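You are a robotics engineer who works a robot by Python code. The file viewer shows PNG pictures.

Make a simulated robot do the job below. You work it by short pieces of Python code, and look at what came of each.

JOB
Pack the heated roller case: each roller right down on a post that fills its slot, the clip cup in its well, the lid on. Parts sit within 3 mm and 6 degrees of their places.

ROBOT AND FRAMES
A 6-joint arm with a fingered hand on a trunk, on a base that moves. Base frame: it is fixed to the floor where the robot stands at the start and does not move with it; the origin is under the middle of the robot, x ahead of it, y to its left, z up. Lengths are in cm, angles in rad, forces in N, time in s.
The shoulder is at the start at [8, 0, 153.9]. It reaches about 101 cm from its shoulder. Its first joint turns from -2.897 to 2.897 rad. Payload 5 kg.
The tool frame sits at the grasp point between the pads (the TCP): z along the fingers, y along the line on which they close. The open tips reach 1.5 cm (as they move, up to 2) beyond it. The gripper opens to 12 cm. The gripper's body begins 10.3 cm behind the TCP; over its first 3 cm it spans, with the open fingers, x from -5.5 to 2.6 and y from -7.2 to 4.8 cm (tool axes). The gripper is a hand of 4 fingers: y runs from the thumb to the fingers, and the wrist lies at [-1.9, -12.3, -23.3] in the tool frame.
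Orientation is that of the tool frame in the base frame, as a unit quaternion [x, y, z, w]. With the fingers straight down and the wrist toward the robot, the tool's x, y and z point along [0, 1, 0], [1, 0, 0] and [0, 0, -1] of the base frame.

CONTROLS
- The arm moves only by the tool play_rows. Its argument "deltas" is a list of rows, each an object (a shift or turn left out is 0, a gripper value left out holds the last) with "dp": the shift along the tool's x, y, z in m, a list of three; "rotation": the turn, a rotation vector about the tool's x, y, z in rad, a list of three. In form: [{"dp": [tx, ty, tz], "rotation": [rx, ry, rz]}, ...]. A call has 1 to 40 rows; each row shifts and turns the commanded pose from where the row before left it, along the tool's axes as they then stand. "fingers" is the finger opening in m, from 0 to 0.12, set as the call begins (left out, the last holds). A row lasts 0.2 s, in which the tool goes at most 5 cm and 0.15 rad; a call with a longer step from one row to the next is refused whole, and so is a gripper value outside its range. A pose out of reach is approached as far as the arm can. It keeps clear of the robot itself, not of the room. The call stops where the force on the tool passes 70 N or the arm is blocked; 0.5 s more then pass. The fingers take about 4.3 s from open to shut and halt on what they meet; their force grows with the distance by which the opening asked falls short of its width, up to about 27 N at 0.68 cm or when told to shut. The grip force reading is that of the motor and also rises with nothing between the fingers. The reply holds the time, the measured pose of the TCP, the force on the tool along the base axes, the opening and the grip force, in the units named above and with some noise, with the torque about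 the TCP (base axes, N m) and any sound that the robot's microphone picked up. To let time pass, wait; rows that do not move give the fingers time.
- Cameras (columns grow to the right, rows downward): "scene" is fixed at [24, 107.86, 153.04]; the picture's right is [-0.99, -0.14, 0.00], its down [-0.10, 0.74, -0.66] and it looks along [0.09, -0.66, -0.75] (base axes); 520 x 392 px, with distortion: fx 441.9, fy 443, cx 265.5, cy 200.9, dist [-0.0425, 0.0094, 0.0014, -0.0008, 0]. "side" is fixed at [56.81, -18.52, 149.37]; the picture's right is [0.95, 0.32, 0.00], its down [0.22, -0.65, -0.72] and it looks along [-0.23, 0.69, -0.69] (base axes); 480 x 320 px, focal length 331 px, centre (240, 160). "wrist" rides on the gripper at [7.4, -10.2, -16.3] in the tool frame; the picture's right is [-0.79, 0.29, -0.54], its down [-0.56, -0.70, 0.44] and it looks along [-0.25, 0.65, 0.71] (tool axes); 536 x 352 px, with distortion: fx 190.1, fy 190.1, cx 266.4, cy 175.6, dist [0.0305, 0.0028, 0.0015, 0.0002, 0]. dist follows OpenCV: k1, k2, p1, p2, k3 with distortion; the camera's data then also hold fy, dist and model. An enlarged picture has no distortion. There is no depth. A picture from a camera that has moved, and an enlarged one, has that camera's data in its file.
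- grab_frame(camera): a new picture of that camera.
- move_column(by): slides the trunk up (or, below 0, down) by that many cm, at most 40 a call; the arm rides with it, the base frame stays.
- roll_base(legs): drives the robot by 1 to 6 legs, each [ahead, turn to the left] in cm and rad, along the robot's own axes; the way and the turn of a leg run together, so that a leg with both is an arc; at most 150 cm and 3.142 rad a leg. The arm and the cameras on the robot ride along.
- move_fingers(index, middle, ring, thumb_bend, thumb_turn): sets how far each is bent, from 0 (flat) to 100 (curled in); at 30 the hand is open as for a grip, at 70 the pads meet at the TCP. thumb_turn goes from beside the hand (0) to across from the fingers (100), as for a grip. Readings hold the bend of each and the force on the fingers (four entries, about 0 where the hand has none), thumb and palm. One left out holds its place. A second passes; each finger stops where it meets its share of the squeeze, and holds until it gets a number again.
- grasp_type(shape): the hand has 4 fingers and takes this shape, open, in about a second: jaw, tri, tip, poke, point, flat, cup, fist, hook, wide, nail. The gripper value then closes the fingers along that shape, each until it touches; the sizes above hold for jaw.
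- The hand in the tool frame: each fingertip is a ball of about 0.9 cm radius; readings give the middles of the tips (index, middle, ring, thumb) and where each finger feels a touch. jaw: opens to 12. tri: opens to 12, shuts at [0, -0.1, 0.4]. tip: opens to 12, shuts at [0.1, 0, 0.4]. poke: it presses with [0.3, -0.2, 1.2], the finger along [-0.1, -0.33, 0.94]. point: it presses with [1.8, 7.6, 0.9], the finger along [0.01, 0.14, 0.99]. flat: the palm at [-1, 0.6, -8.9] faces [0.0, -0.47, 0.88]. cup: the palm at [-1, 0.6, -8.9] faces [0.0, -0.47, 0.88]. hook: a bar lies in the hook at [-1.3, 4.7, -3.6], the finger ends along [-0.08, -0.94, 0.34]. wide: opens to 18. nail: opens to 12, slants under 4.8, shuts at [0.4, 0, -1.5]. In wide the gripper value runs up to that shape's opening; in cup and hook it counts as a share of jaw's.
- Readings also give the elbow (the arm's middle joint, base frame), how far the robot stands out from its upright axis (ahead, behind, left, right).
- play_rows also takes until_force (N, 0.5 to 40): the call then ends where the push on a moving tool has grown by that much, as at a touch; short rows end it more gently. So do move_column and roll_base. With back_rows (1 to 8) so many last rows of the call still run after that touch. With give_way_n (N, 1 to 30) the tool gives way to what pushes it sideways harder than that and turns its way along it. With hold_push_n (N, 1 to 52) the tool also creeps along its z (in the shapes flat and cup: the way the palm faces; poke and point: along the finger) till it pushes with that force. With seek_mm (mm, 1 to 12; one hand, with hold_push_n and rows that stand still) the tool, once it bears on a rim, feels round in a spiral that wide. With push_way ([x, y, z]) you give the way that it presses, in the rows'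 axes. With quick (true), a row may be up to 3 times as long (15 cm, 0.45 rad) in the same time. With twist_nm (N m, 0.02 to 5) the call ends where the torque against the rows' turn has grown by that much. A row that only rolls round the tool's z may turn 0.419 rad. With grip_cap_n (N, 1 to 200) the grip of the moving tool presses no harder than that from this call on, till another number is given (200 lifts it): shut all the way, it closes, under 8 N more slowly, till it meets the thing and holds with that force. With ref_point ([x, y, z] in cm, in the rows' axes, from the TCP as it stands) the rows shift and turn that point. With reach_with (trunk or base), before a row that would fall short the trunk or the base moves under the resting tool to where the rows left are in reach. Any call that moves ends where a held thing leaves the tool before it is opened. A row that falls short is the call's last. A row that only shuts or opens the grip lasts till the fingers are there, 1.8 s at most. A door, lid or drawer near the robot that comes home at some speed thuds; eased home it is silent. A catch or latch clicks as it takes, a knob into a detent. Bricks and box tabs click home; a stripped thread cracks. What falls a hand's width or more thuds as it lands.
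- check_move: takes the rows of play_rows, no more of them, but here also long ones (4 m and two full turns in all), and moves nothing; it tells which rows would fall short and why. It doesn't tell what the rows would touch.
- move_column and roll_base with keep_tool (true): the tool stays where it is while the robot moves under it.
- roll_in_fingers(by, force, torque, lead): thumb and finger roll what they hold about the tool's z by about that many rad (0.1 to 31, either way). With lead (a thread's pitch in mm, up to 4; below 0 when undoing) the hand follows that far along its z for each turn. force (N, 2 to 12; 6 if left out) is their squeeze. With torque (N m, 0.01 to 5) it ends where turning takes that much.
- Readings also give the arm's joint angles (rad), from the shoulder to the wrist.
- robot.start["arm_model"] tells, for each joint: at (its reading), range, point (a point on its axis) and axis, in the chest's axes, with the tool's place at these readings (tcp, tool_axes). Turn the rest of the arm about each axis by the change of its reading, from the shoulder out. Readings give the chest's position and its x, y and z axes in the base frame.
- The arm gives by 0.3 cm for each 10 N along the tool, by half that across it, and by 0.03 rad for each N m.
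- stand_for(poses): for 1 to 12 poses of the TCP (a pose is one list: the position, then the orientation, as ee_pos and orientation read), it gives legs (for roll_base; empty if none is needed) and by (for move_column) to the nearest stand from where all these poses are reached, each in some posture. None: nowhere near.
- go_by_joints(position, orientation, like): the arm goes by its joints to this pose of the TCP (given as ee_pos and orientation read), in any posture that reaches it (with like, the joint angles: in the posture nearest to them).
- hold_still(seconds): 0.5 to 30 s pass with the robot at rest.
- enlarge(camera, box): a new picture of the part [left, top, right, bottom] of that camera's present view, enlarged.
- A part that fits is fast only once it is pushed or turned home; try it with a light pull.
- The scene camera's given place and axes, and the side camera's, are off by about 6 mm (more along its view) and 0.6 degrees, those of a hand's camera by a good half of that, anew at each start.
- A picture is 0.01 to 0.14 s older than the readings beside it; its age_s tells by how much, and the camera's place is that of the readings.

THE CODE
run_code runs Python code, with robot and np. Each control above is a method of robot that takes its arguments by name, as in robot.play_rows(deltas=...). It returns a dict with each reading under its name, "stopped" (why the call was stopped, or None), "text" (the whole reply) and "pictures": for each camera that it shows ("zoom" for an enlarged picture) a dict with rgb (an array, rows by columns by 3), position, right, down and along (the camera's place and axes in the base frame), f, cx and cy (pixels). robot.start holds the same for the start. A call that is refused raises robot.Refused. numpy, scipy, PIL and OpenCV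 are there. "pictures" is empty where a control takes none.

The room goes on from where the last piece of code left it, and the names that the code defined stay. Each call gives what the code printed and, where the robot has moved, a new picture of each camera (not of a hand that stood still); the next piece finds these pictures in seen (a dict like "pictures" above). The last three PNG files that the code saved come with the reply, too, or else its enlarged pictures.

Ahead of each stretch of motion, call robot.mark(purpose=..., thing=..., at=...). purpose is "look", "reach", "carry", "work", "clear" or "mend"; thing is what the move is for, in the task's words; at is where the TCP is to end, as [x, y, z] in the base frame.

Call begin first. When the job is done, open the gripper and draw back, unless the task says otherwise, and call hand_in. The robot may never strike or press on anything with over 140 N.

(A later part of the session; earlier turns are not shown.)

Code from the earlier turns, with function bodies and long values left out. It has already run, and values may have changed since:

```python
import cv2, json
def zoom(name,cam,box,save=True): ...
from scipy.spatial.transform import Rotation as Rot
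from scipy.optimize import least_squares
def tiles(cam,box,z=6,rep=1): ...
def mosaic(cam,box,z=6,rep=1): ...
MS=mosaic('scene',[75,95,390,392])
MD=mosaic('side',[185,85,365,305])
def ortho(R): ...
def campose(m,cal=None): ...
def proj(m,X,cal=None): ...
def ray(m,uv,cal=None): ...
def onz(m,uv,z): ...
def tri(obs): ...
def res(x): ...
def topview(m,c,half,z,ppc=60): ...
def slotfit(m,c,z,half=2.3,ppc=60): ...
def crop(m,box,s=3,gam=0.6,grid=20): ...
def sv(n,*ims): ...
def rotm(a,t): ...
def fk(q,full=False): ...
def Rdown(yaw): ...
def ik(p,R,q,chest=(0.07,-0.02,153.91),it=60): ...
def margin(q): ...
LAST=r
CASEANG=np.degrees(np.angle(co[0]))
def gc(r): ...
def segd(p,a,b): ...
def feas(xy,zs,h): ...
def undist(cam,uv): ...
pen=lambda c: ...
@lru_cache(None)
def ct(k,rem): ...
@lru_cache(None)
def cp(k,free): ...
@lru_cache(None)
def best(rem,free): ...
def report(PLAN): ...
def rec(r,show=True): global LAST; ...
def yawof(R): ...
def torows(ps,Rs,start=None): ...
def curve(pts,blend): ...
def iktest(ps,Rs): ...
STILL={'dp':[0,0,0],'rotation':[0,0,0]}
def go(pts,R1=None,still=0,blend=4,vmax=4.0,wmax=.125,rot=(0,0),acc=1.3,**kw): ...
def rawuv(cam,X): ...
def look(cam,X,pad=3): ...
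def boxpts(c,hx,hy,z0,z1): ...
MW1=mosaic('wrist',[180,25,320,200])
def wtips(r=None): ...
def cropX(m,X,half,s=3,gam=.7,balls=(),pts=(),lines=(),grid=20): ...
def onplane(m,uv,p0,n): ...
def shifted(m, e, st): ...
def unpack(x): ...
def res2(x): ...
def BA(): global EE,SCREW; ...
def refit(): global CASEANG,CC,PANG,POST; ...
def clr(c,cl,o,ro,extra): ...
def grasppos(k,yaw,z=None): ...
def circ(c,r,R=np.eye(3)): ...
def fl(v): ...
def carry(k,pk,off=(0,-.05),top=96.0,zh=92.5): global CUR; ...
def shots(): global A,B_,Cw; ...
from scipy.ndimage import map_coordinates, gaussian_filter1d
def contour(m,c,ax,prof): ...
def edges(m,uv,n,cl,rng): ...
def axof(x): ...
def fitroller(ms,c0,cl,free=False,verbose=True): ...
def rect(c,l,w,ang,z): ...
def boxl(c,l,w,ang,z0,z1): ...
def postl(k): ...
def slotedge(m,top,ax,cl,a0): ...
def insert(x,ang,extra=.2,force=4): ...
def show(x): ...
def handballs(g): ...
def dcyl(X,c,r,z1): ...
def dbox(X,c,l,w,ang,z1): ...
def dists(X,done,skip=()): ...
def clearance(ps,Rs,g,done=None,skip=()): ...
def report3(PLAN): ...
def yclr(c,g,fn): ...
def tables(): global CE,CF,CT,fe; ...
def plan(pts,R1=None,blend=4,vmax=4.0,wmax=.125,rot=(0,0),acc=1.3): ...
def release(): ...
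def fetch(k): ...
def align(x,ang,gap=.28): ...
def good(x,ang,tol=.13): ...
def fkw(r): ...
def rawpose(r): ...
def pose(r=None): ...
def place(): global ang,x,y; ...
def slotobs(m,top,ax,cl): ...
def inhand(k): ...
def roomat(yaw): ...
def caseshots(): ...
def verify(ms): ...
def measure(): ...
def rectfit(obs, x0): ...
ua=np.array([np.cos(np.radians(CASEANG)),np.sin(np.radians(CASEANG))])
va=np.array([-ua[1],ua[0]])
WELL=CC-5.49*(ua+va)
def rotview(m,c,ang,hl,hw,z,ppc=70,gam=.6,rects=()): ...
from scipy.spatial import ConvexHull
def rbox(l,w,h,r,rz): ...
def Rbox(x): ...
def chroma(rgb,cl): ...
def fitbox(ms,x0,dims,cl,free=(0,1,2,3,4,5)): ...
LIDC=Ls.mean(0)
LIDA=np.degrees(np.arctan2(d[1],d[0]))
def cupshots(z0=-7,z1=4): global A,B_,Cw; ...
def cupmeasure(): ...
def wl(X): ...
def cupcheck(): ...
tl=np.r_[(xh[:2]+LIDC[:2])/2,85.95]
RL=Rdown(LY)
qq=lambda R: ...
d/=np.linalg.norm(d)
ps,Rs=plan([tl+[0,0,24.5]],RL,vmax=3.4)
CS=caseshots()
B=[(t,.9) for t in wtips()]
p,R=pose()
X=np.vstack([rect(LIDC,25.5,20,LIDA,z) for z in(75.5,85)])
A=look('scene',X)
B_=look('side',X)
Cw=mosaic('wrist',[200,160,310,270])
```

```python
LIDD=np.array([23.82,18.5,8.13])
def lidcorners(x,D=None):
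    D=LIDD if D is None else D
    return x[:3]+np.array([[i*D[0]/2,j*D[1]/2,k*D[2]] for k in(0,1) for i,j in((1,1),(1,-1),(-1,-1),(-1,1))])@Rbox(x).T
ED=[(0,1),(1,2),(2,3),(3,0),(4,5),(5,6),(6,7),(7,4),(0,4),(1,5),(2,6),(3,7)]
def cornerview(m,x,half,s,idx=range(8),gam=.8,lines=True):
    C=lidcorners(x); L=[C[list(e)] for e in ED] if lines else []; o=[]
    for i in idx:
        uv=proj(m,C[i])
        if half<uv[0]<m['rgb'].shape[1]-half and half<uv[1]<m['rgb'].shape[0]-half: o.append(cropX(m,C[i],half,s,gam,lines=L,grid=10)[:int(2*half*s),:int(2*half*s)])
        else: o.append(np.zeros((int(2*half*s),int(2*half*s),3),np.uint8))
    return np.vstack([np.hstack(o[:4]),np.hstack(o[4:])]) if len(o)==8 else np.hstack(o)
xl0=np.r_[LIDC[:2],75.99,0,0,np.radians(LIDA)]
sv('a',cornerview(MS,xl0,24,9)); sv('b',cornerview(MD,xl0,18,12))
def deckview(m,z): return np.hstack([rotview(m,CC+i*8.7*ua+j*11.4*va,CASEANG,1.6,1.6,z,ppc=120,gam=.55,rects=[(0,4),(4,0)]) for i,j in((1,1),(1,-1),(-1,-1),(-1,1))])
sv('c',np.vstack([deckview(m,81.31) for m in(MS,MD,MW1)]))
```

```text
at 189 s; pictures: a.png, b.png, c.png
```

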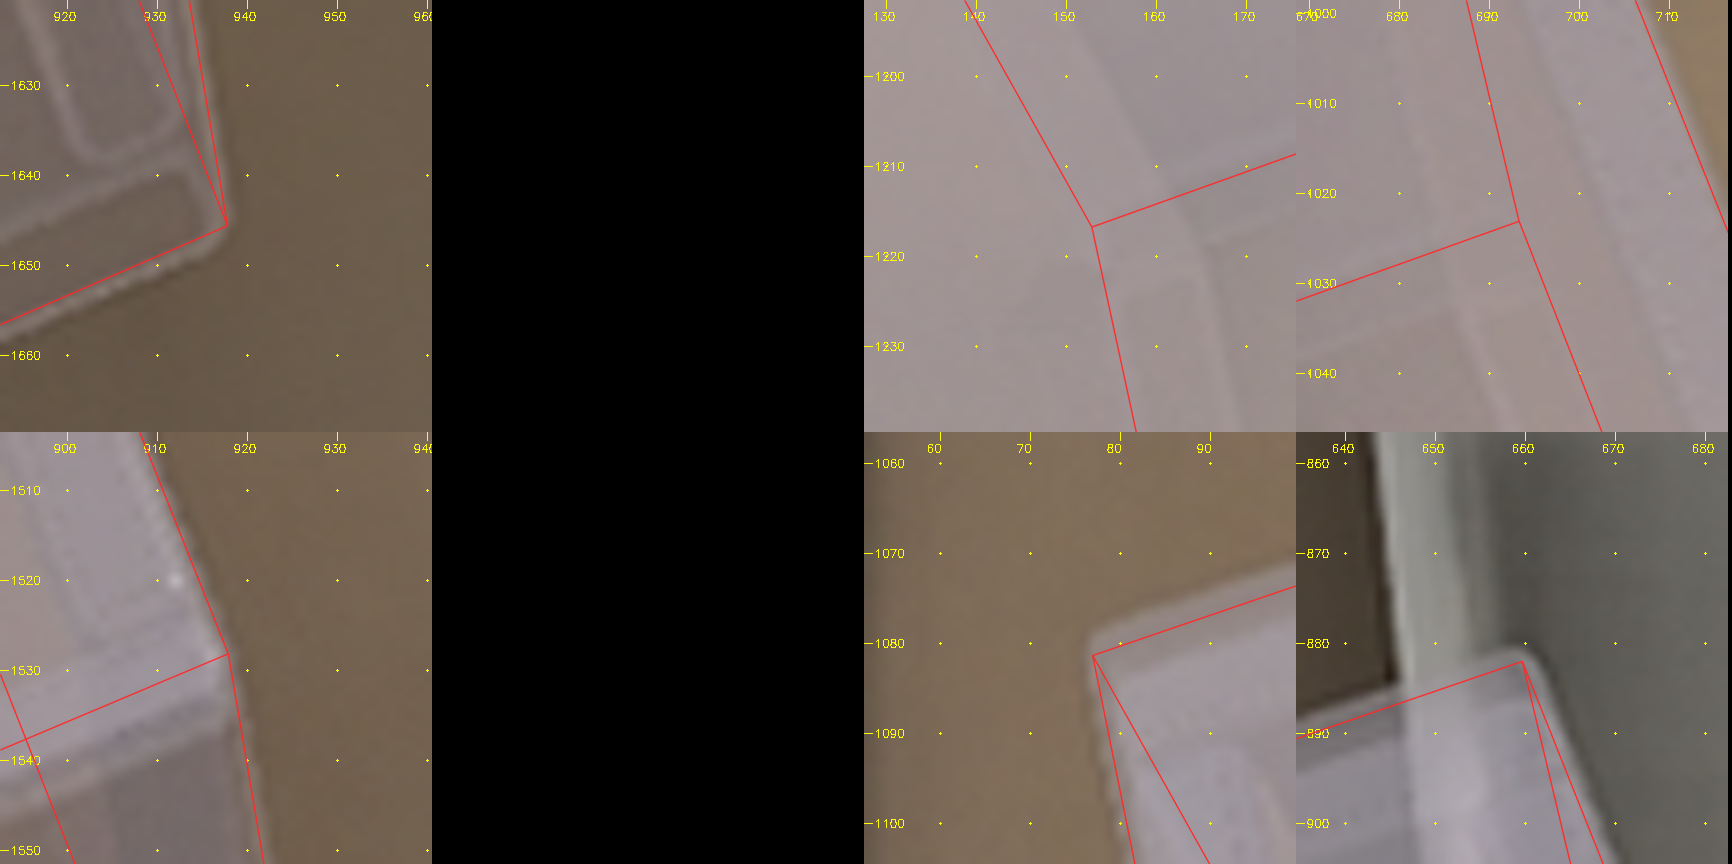

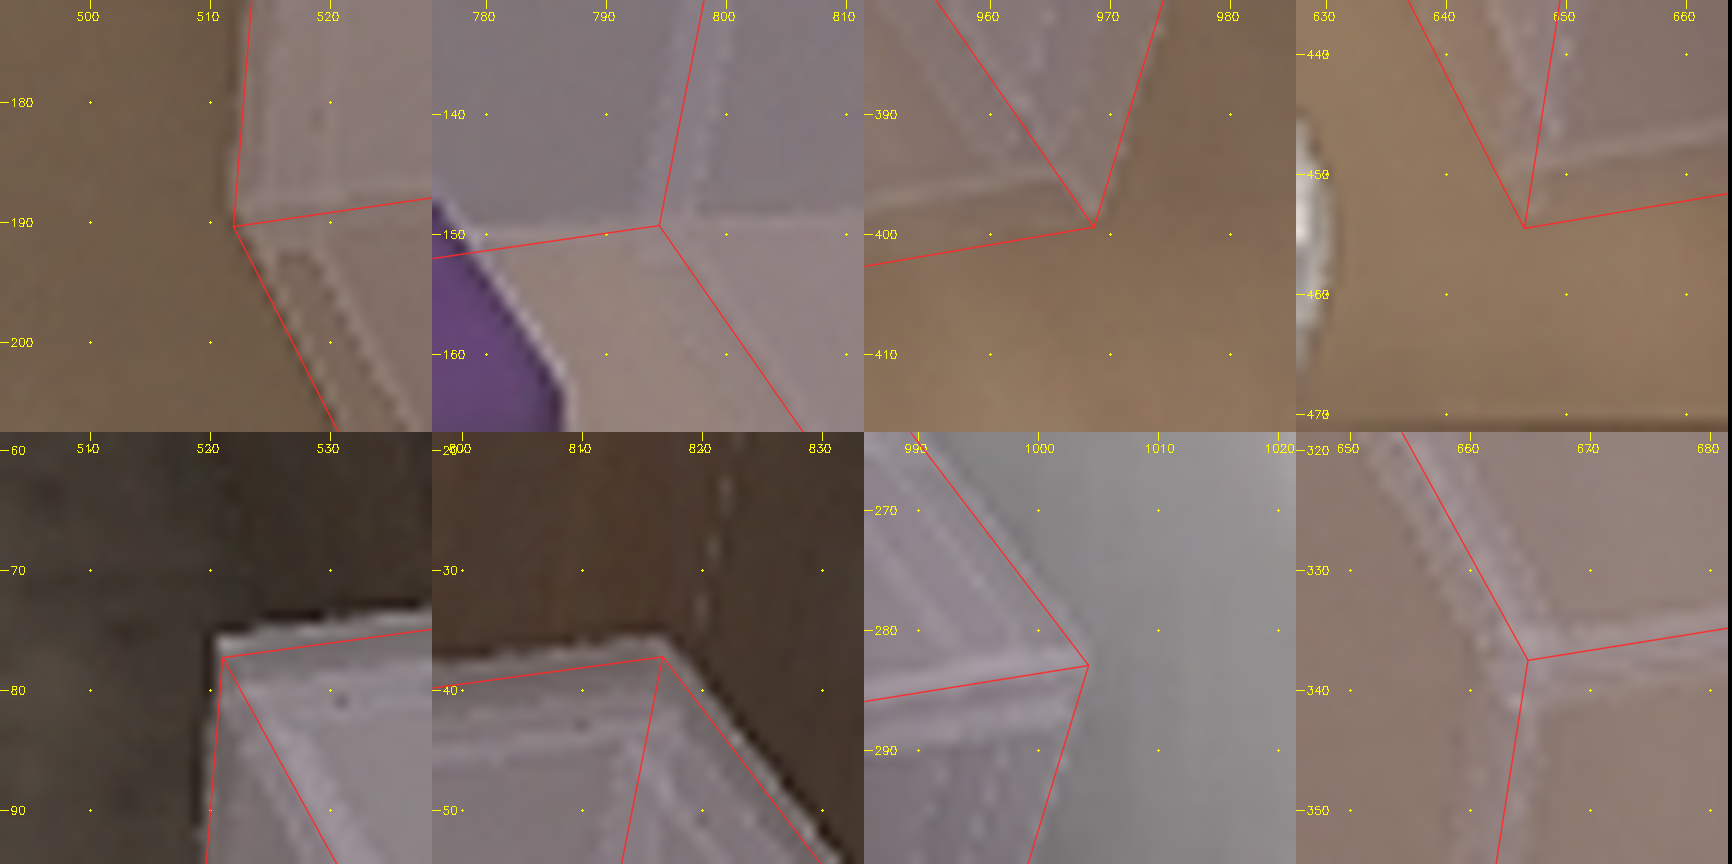

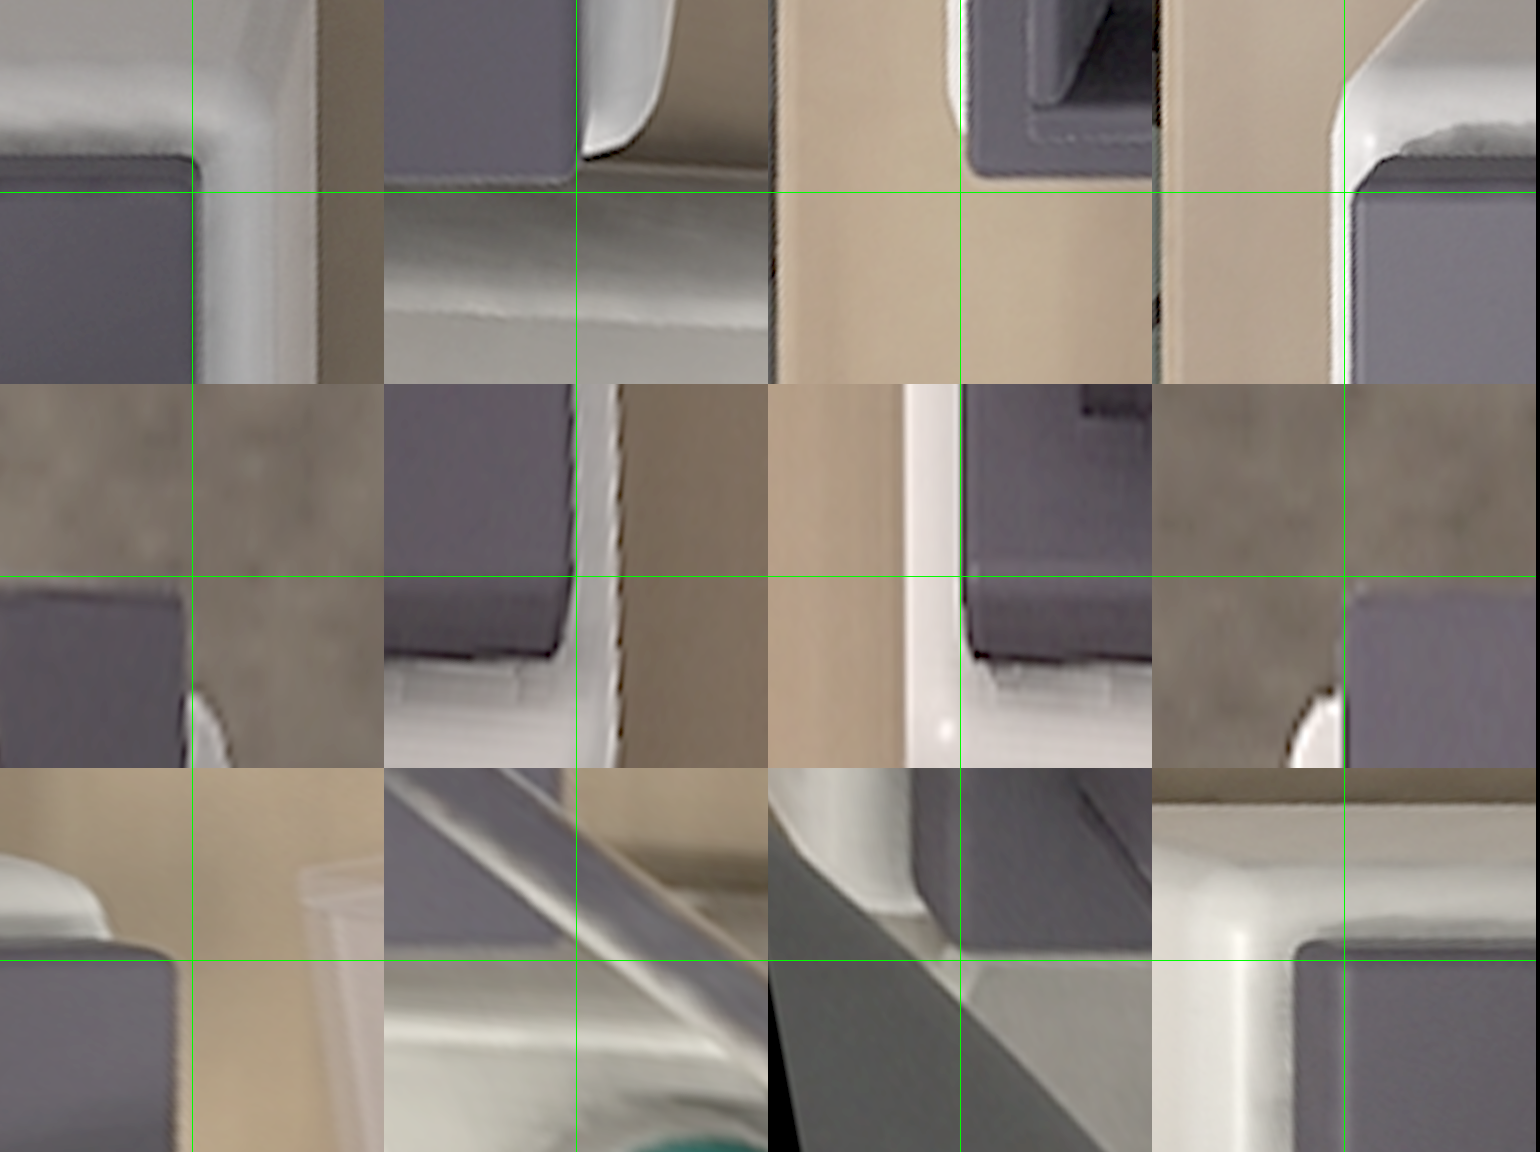

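```python
LIDD=np.array([23.92,18.56,8.17])
def fitlid(ms,x0,rngs=(14,8,4,3),verbose=True,freedim=False):
    x=np.r_[x0[:6],LIDD]; n_=9 if freedim else 6
    for rng in rngs:
        E=[]
        for m in ms:
            C=lidcorners(x,x[6:]); uv=proj(m,C); hv=ConvexHull(uv).vertices; img=m['rgb'].astype(np.float32)
            for a,b in zip(hv,np.roll(hv,-1)):
                d=uv[b]-uv[a]; L=np.linalg.norm(d); d/=L; n=np.array([d[1],-d[0]]); n*=np.sign((uv[a]-uv.mean(0))@n)
                for t in np.linspace(8,L-8,max(3,int(L/14))):
                    s=np.arange(-rng-2,rng+2.01,.25); Q=uv[a]+d*(t+np.arange(-4,5))[:,None,None]+n*s[None,:,None]
                    if Q.min()<4 or Q[...,0].max()>img.shape[1]-5 or Q[...,1].max()>img.shape[0]-5: continue
                    rgb=np.stack([map_coordinates(img[...,i],[Q[...,1],Q[...,0]],order=1).mean(0) for i in range(3)],-1)
                    g=np.linalg.norm(gaussian_filter1d(rgb,3,axis=0,order=1),axis=1)[8:-8]
                    pk=[j for j in range(1,len(g)-1) if g[j]>=g[j-1] and g[j]>g[j+1] and g[j]>max(.5*g.max(),.7)]
                    if pk: E.append((m,a,b,uv[a]+d*t+n*s[8+pk[-1]]))
        def f(y):
            z=np.r_[y,x[n_:]]; C=lidcorners(z,z[6:]); U={id(m):proj(m,C) for m in ms}; r=[]
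            for m,a,b,q in E:
                u=U[id(m)]; d=u[b]-u[a]; r.append((d[0]*(q-u[a])[1]-d[1]*(q-u[a])[0])/np.linalg.norm(d))
            return np.array(r)
        so=least_squares(f,x[:n_],loss='soft_l1' if rng>8 else 'cauchy',f_scale=.7); x[:n_]=so.x
    if verbose:
        d=x[:2]-CC; print(' lid',x[:3],'off across %.2f along %.2f'%(d@ua,d@va),'lean',np.degrees(x[3:5]).round(2),'turn %.2f'%(np.degrees(x[5])-CASEANG-90),x[6:],len(E),'inl %.2f res %.2f'%((np.abs(so.fun)<1).mean(),np.median(np.abs(so.fun))))
    return x
x_=fitlid([MS,MD],xl0,(4,3),freedim=True); LIDD=x_[6:].copy()
xl=fitlid([A,B_],x_,(8,4,3))
p,R=pose(); LREL=(R.T@(xl[:3]-p),R.T@Rbox(xl)); print(LREL[0])
def lidguess():
    p,R=pose(); Rl=R@LREL[1]; return np.r_[p+R@LREL[0],Rl[0,2],Rl[1,2],np.arctan2(Rl[1,0],Rl[0,0])]
def lidmeasure(rngs=(14,8,4,3)):
    global A,B_,LREL
    x=lidguess(); X=lidcorners(x); A=look('scene',X,9); B_=look('side',X,8); x=fitlid([A,B_],x,rngs)
    C=lidcorners(x); o=[]
    for m in(A,B_):
        im=((m['rgb']/255.)**.8*255).astype(np.uint8)
        for c in proj(m,C): cv2.circle(im,tuple(int(round(v)) for v in c),6,(255,0,0),1,cv2.LINE_AA)
        o.append(im)
    sv('a',cv2.resize(o[0],None,fx=.8,fy=.8,interpolation=cv2.INTER_AREA),cv2.resize(o[1],None,fx=1.4,fy=1.4))
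    return x
robot.mark(purpose='carry',thing='lid',at=fl([CC[0],CC[1],90.55]))
rec(robot.move_column(by=14))
xl=lidmeasure((20,14,8,4,3))
```

```text
lid [49.694 73.44  76.053] off across 26.65 along 0.87 lean [ 0.01 -0.02] turn 8.83 [23.91  18.516  8.15 ] 266 inl 0.99 res 0.17
 lid [49.546 73.329 76.054] off across 26.47 along 0.83 lean [0.01 0.04] turn 8.85 [23.91  18.516  8.15 ] 244 inl 0.96 res 0.19
[ 0.099 -0.248  9.686]
t 191.2 stop None p [49.763 73.488 99.689] yaw 32.36 tilt [0.16 0.05] F [-1.0, -0.5, -2.6] T [0.01, 0.01, -0.03] gap 1.16 gf 17.9 ff [7.9, 7.4, 0.0, 0.0, 15.4, 0.0] 
   tips [[1.09, 1.3, 0.54], [-1.13, 1.32, 0.32], [-3.26, -0.47, -7.8], [0.02, -1.62, 0.27]] q [-1.11, 1.131, 0.0, 0.583, -0.351, -1.161, 0.593] chest [-0.03, 0.19, 135.83]
   >> touch: [[1.16, 0.67, 0.56], [-1.13, 0.75, 0.36], -, [0.01, -0.92, 0.32]]
 lid [49.621 73.149 89.849] off across 26.47 along 0.63 lean [-0.4   1.23] turn 9.01 [23.91  18.516  8.15 ] 307 inl 0.91 res 0.25
at 191 s; pictures: scene, wrist, side, a.png
```

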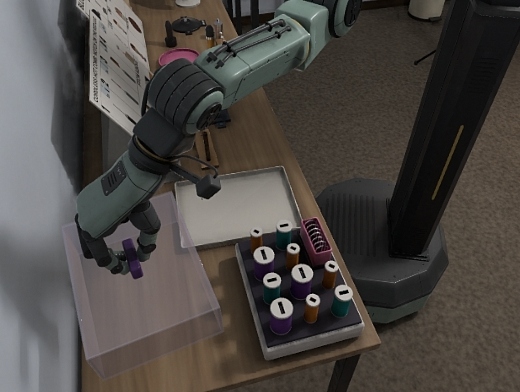

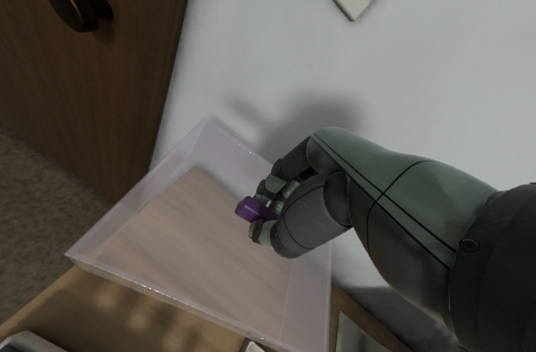

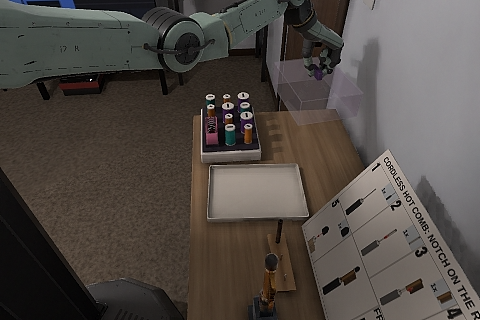

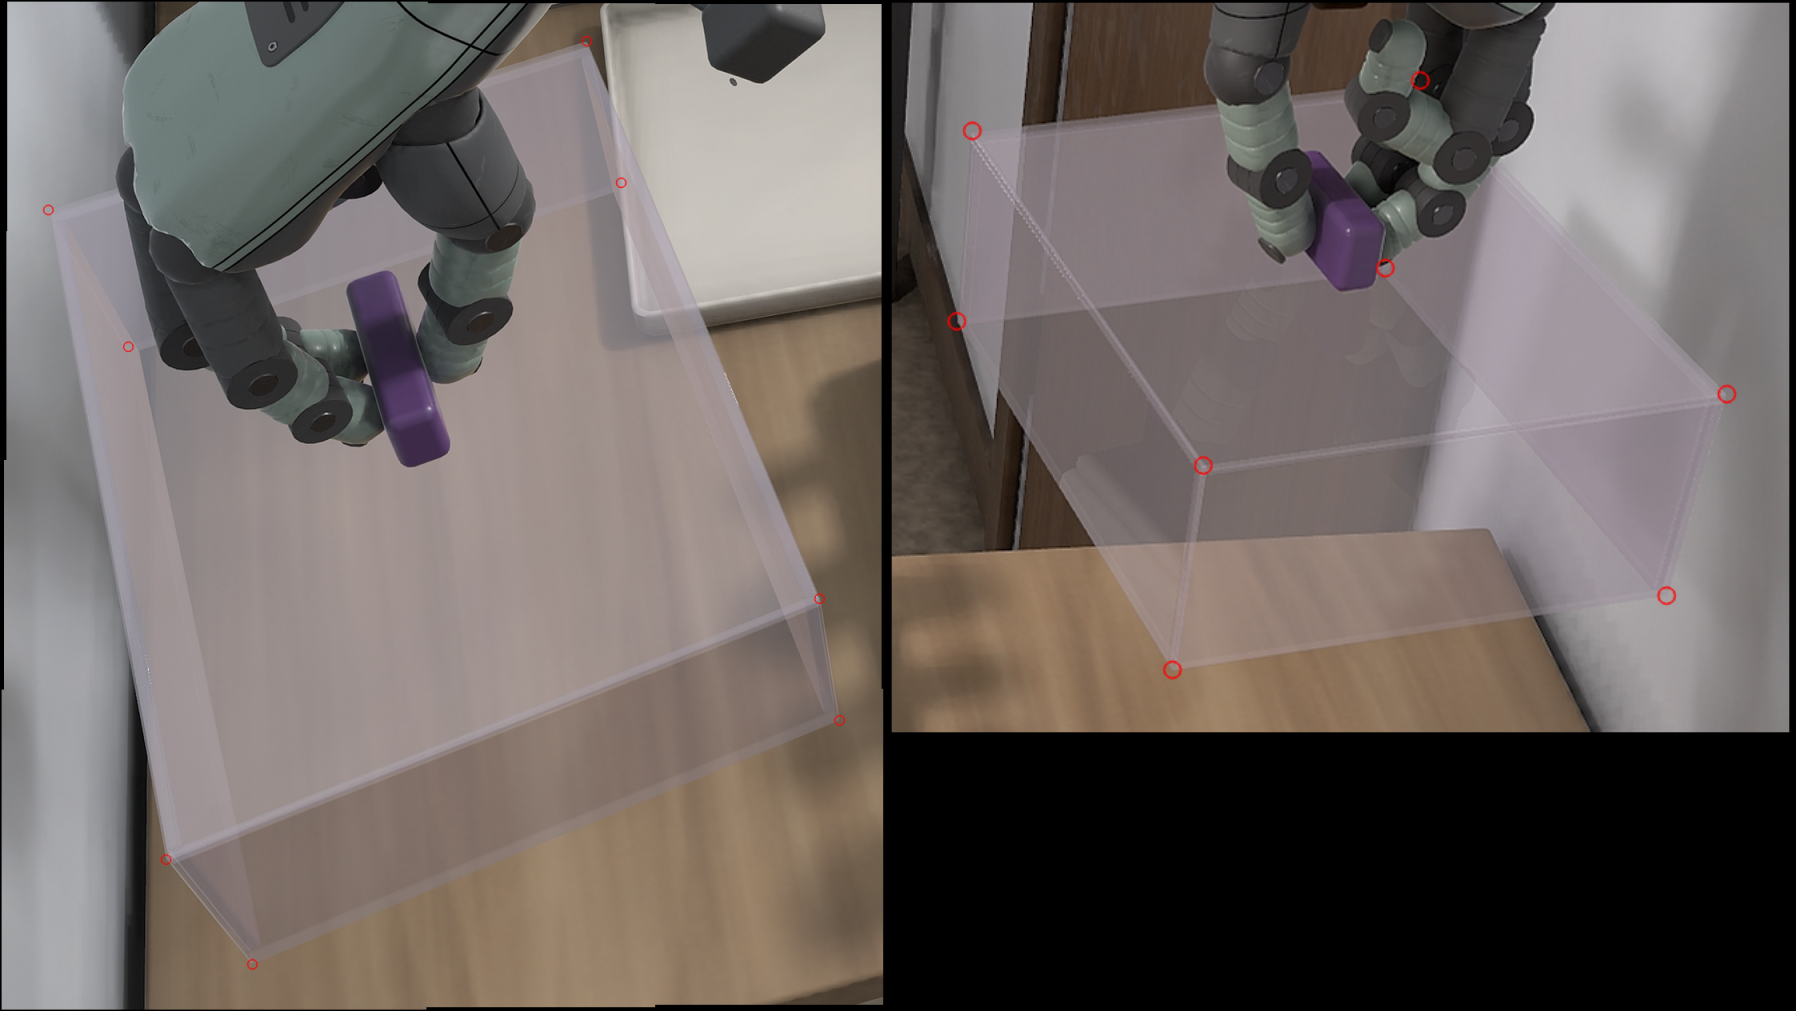

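```python
def setrel(x):
    global LREL
    p,R=pose(); LREL=(R.T@(x[:3]-p),R.T@Rbox(x))
def lidtarget(z):
    Rl=Rot.from_rotvec([0,0,np.radians(CASEANG+90)]).as_matrix(); R1=Rl@LREL[1].T; return np.r_[CC,z]-R1@LREL[0],R1
setrel(xl); t,R1=lidtarget(88.8); print(t,yawof(R1))
go([t+[0,0,1.3],t],R1,blend=[(3,1.3)],vmax=2.8,acc=.9)
xl=lidmeasure()
```

```text
[25.794 62.179 98.644] 23.341674480822604
14 rows; ik (np.float64(0.21), np.float64(0.15), array([-1.44,  0.59,  0.  ,  1.63, -0.55, -1.79,  0.79]))
t 194.5 stop None p [25.839 62.003 98.712] yaw 23.82 tilt [-0.21  1.36] F [-0.4, 0.2, -3.2] T [-0.03, 0.01, -0.03] gap 1.24 gf 18.2 ff [8.5, 7.7, 0.0, 0.0, 16.2, 0.0] 
   tips [[1.07, 1.36, 0.5], [-1.12, 1.35, 0.51], [-3.26, -0.47, -7.8], [0.02, -1.62, 0.27]] q [-1.436, 0.593, 0.0, 1.635, -0.548, -1.796, 0.784] chest [0.11, 0.07, 135.75]
   >> touch: [[1.13, 0.69, 0.44], [-1.18, 0.71, 0.37], -, [0.04, -0.94, 0.26]]
   >> joints allow a turn about the tool's z of: [0.524, -2.618]
 lid [25.482 62.151 89.05 ] off across -0.05 along 0.09 lean [ 0.93 -0.68] turn 0.35 [23.91  18.516  8.15 ] 286 inl 0.91 res 0.25
at 194 s; pictures: scene, wrist, side, a.png
```

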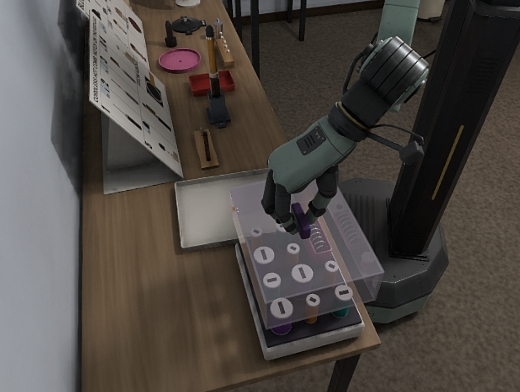

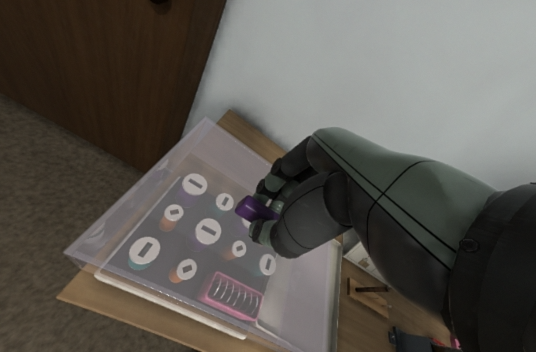

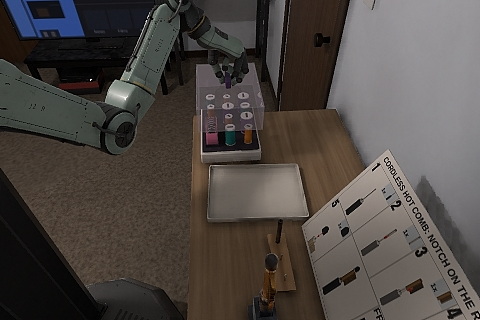

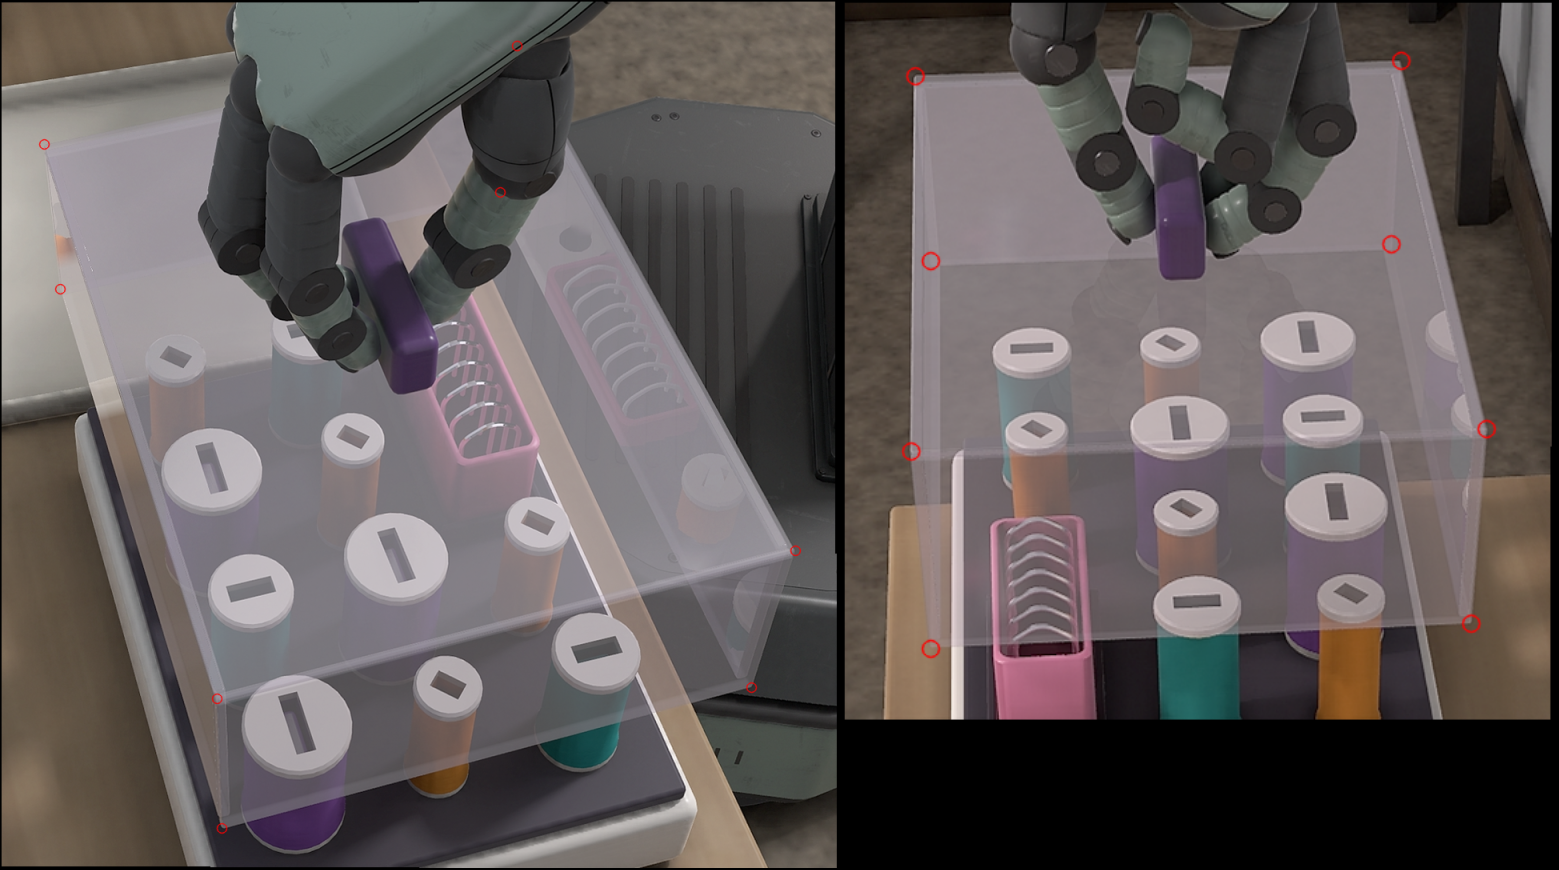

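```python
setrel(xl); t,R1=lidtarget(82.0); print(t,yawof(R1))
go([t],R1,vmax=1.3,acc=.7)
xl=lidmeasure((8,4,3))
sv('b',cornerview(A,xl,24,8)); sv('c',cornerview(B_,xl,18,10))
```

```text
[25.765 62.052 91.667] 23.484668262820232
8 rows; ik (np.float64(0.22), np.float64(0.02), array([-1.45,  0.52,  0.  ,  1.53, -0.56, -1.66,  0.87]))
t 196.5 stop None p [25.699 62.098 91.641] yaw 23.09 tilt [0.76 0.73] F [0.0, 0.1, -2.5] T [-0.02, -0.06, -0.02] gap 1.24 gf 18.2 ff [8.5, 7.7, 0.1, 0.0, 16.2, 0.0] 
   tips [[1.2, 1.32, 0.43], [-1.12, 1.35, 0.51], [-3.26, -0.47, -7.8], [0.09, -1.6, 0.37]] q [-1.449, 0.52, 0.0, 1.531, -0.562, -1.656, 0.885] chest [0.1, 0.07, 135.75]
   >> touch: [[1.21, 0.72, 0.43], [-1.16, 0.72, 0.42], -, [0.02, -0.91, 0.31]]
   >> joints allow a turn about the tool's z of: [0.873, -2.793]
 lid [25.535 62.086 81.917] off across -0.03 along 0.01 lean [-0.19 -0.18] turn -0.60 [23.91  18.516  8.15 ] 263 inl 0.77 res 0.35
at 197 s; pictures: scene, wrist, side, a.png, b.png, c.png
```

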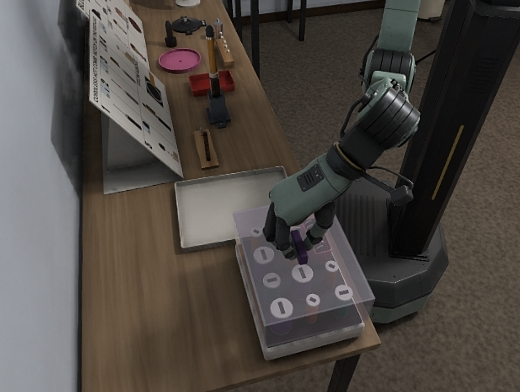

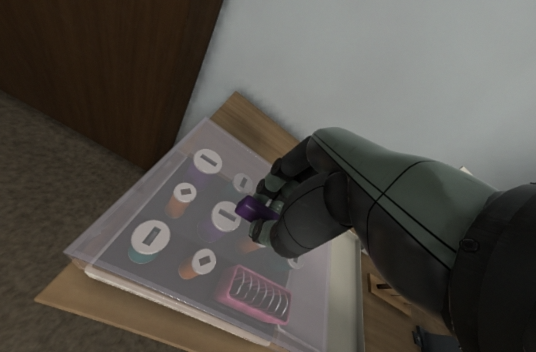

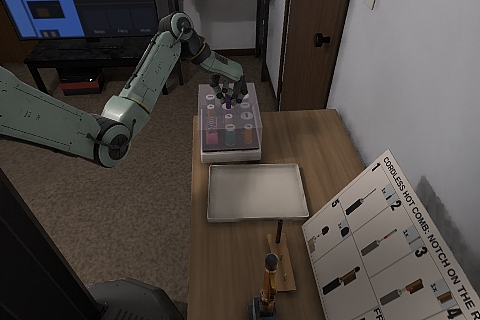

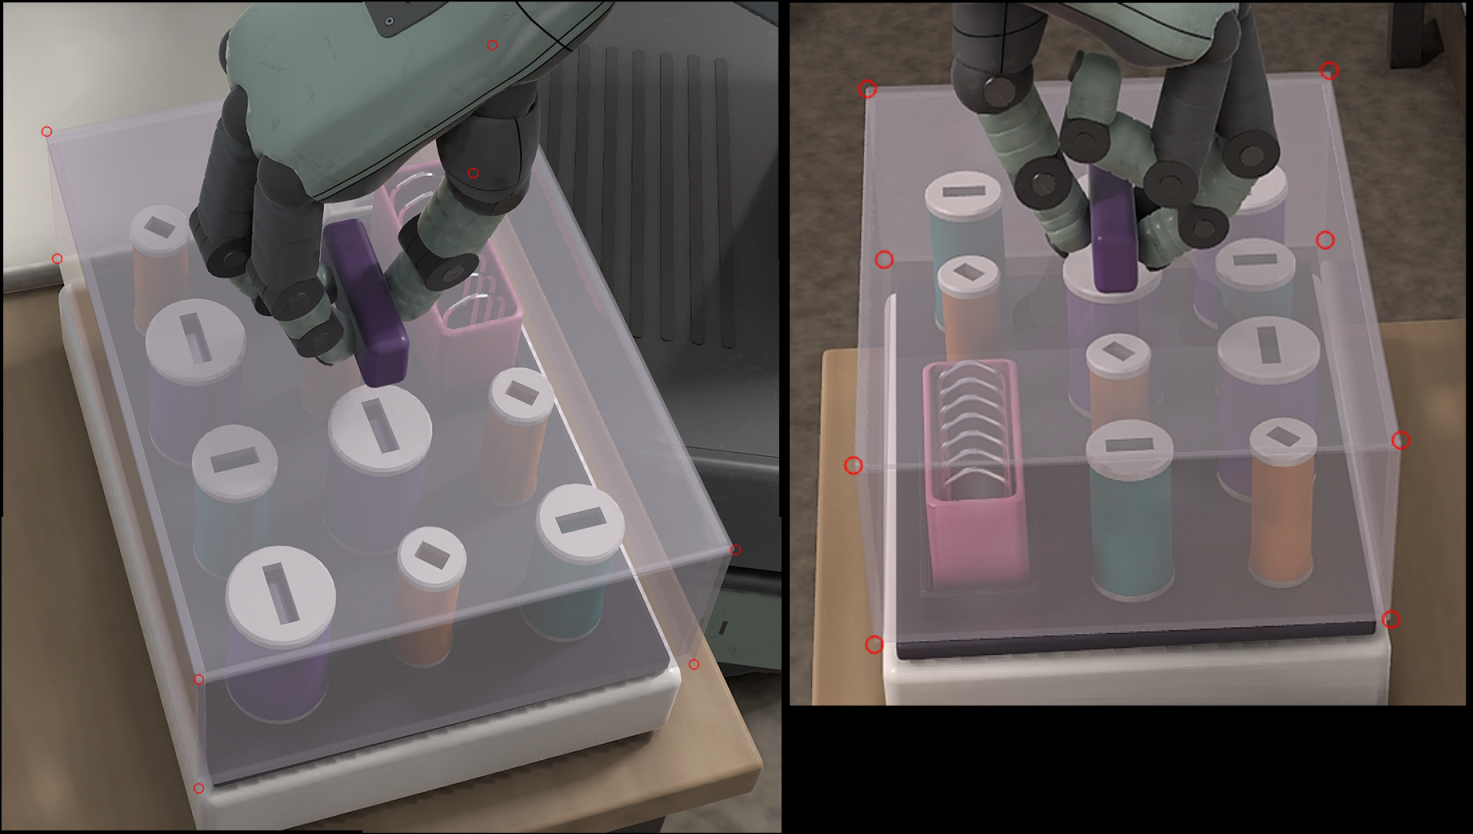

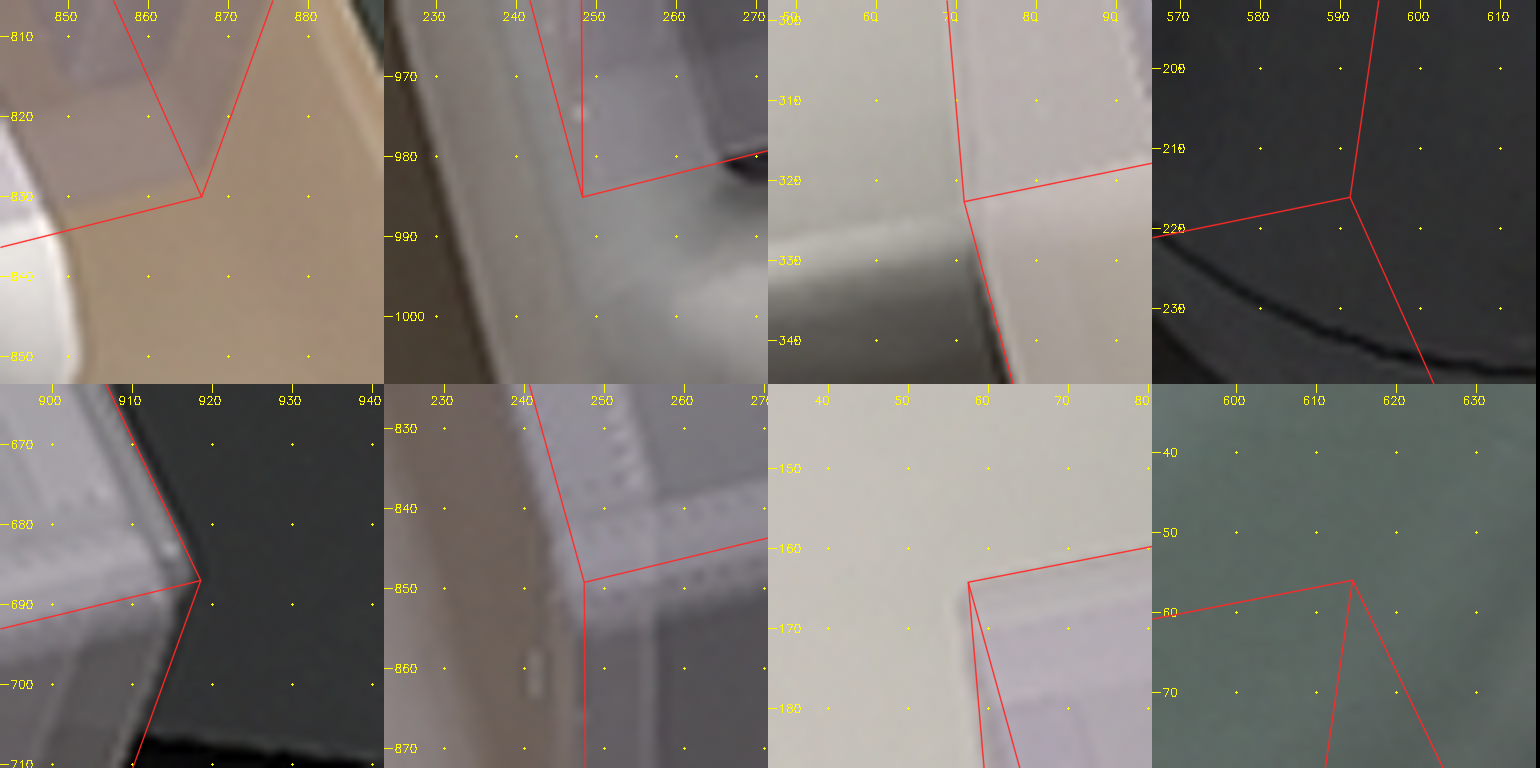

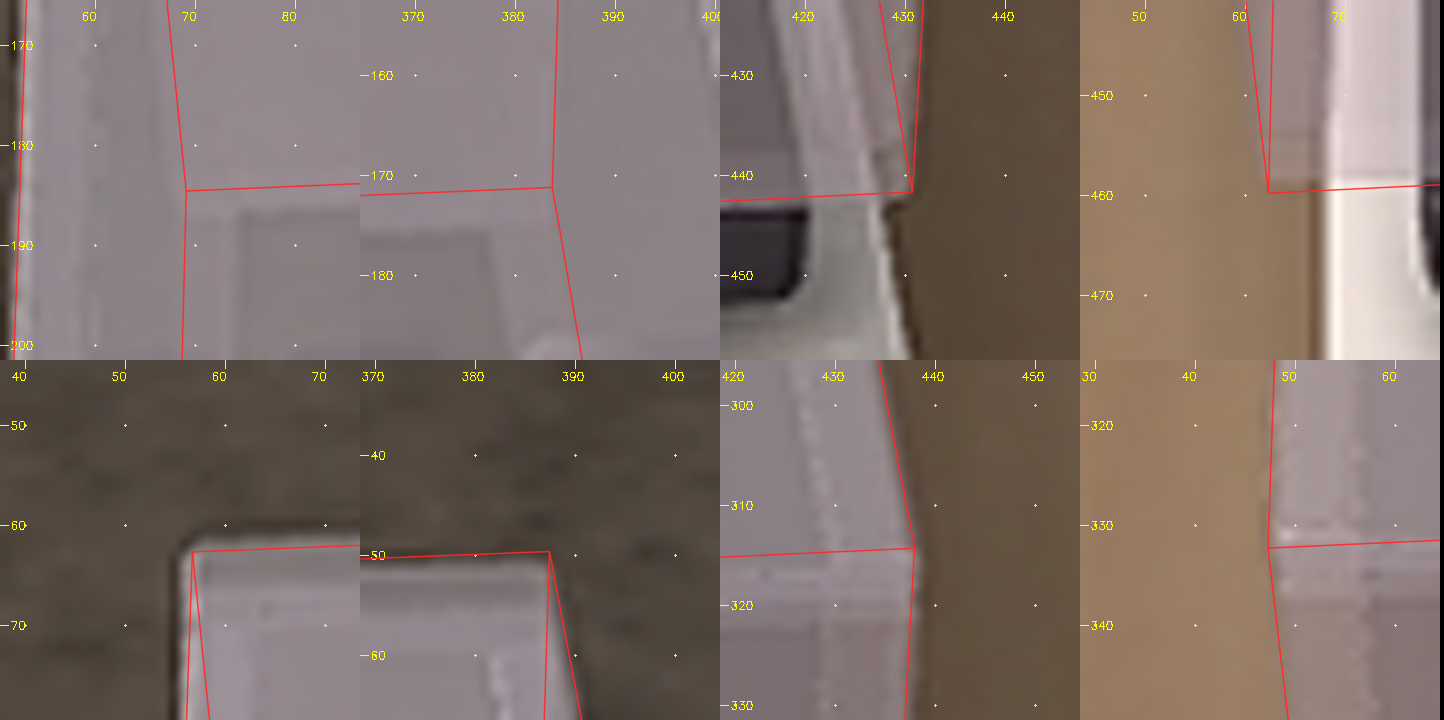

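```python
for dl in((.3,0),(.3,-.3),(0,0)):
    x0=xl.copy(); x0[3:5]=np.radians(dl); xx=fitlid([A,B_],x0,(9,5,4,3,3))
xs=fitlid([A],xx,(4,3,3)); xd=fitlid([B_],xx,(4,3,3))
```

```text
lid [25.57  62.252 81.977] off across 0.07 along 0.15 lean [-0.98 -0.88] turn -0.75 [23.91  18.516  8.15 ] 243 inl 0.62 res 0.64
 lid [25.536 62.088 81.916] off across -0.03 along 0.01 lean [-0.22 -0.19] turn -0.59 [23.91  18.516  8.15 ] 263 inl 0.77 res 0.35
 lid [25.569 62.259 81.976] off across 0.07 along 0.16 lean [-1.02 -0.87] turn -0.74 [23.91  18.516  8.15 ] 243 inl 0.62 res 0.67
 lid [25.537 62.432 82.244] off across 0.11 along 0.33 lean [-0.13 -0.8 ] turn -0.93 [23.91  18.516  8.15 ] 154 inl 0.66 res 0.50
 lid [25.467 62.089 81.895] off across -0.09 along 0.04 lean [ 0.2  -0.07] turn -0.46 [23.91  18.516  8.15 ] 98 inl 0.97 res 0.07
at 197 s; pictures: none, as the robot has not moved
```

```python
p,R=pose(); D=Rot.from_rotvec([0,0,np.radians(.5)]).as_matrix(); R1=D@R; c=np.r_[.05*ua-.01*va,0]
dz=[.08,.2,.38,.6,.85,1.1,1.3,1.45]
rec(robot.play_rows(deltas=torows([p+c-[0,0,z] for z in dz],[R1]*len(dz)),until_force=8))
xl=lidmeasure((6,4,3)); xd=fitlid([B_],xl,(4,3,3))
sv('b',cornerview(A,xl,24,8)); sv('c',cornerview(B_,xl,18,10))
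```

```text
t 198.4 stop None p [25.803 62.066 90.253] yaw 23.51 tilt [0.76 0.74] F [-0.8, -0.2, -1.3] T [-0.04, -0.03, -0.01] gap 1.15 gf 17.6 ff [8.4, 7.3, 0.0, 0.0, 15.6, 0.1] 
   tips [[1.09, 1.28, 0.56], [-1.22, 1.41, 0.42], [-3.26, -0.47, -7.8], [0.09, -1.6, 0.37]] q [-1.445, 0.508, 0.0, 1.508, -0.557, -1.623, 0.894] chest [0.1, 0.08, 135.75]
   >> touch: [[1.21, 0.74, 0.53], [-1.17, 0.69, 0.32], -, [-0.09, -0.82, 0.38]]
   >> joints allow a turn about the tool's z of: [1.396, -2.793]
 lid [25.669 62.176 80.528] off across 0.13 along 0.04 lean [-0.53 -0.06] turn -0.24 [23.91  18.516  8.15 ] 257 inl 0.85 res 0.29
 lid [25.61  62.139 80.527] off across 0.06 along 0.03 lean [ 0.13 -0.2 ] turn -0.17 [23.91  18.516  8.15 ] 98 inl 0.91 res 0.24
at 198 s; pictures: scene, wrist, side, a.png, b.png, c.png
```

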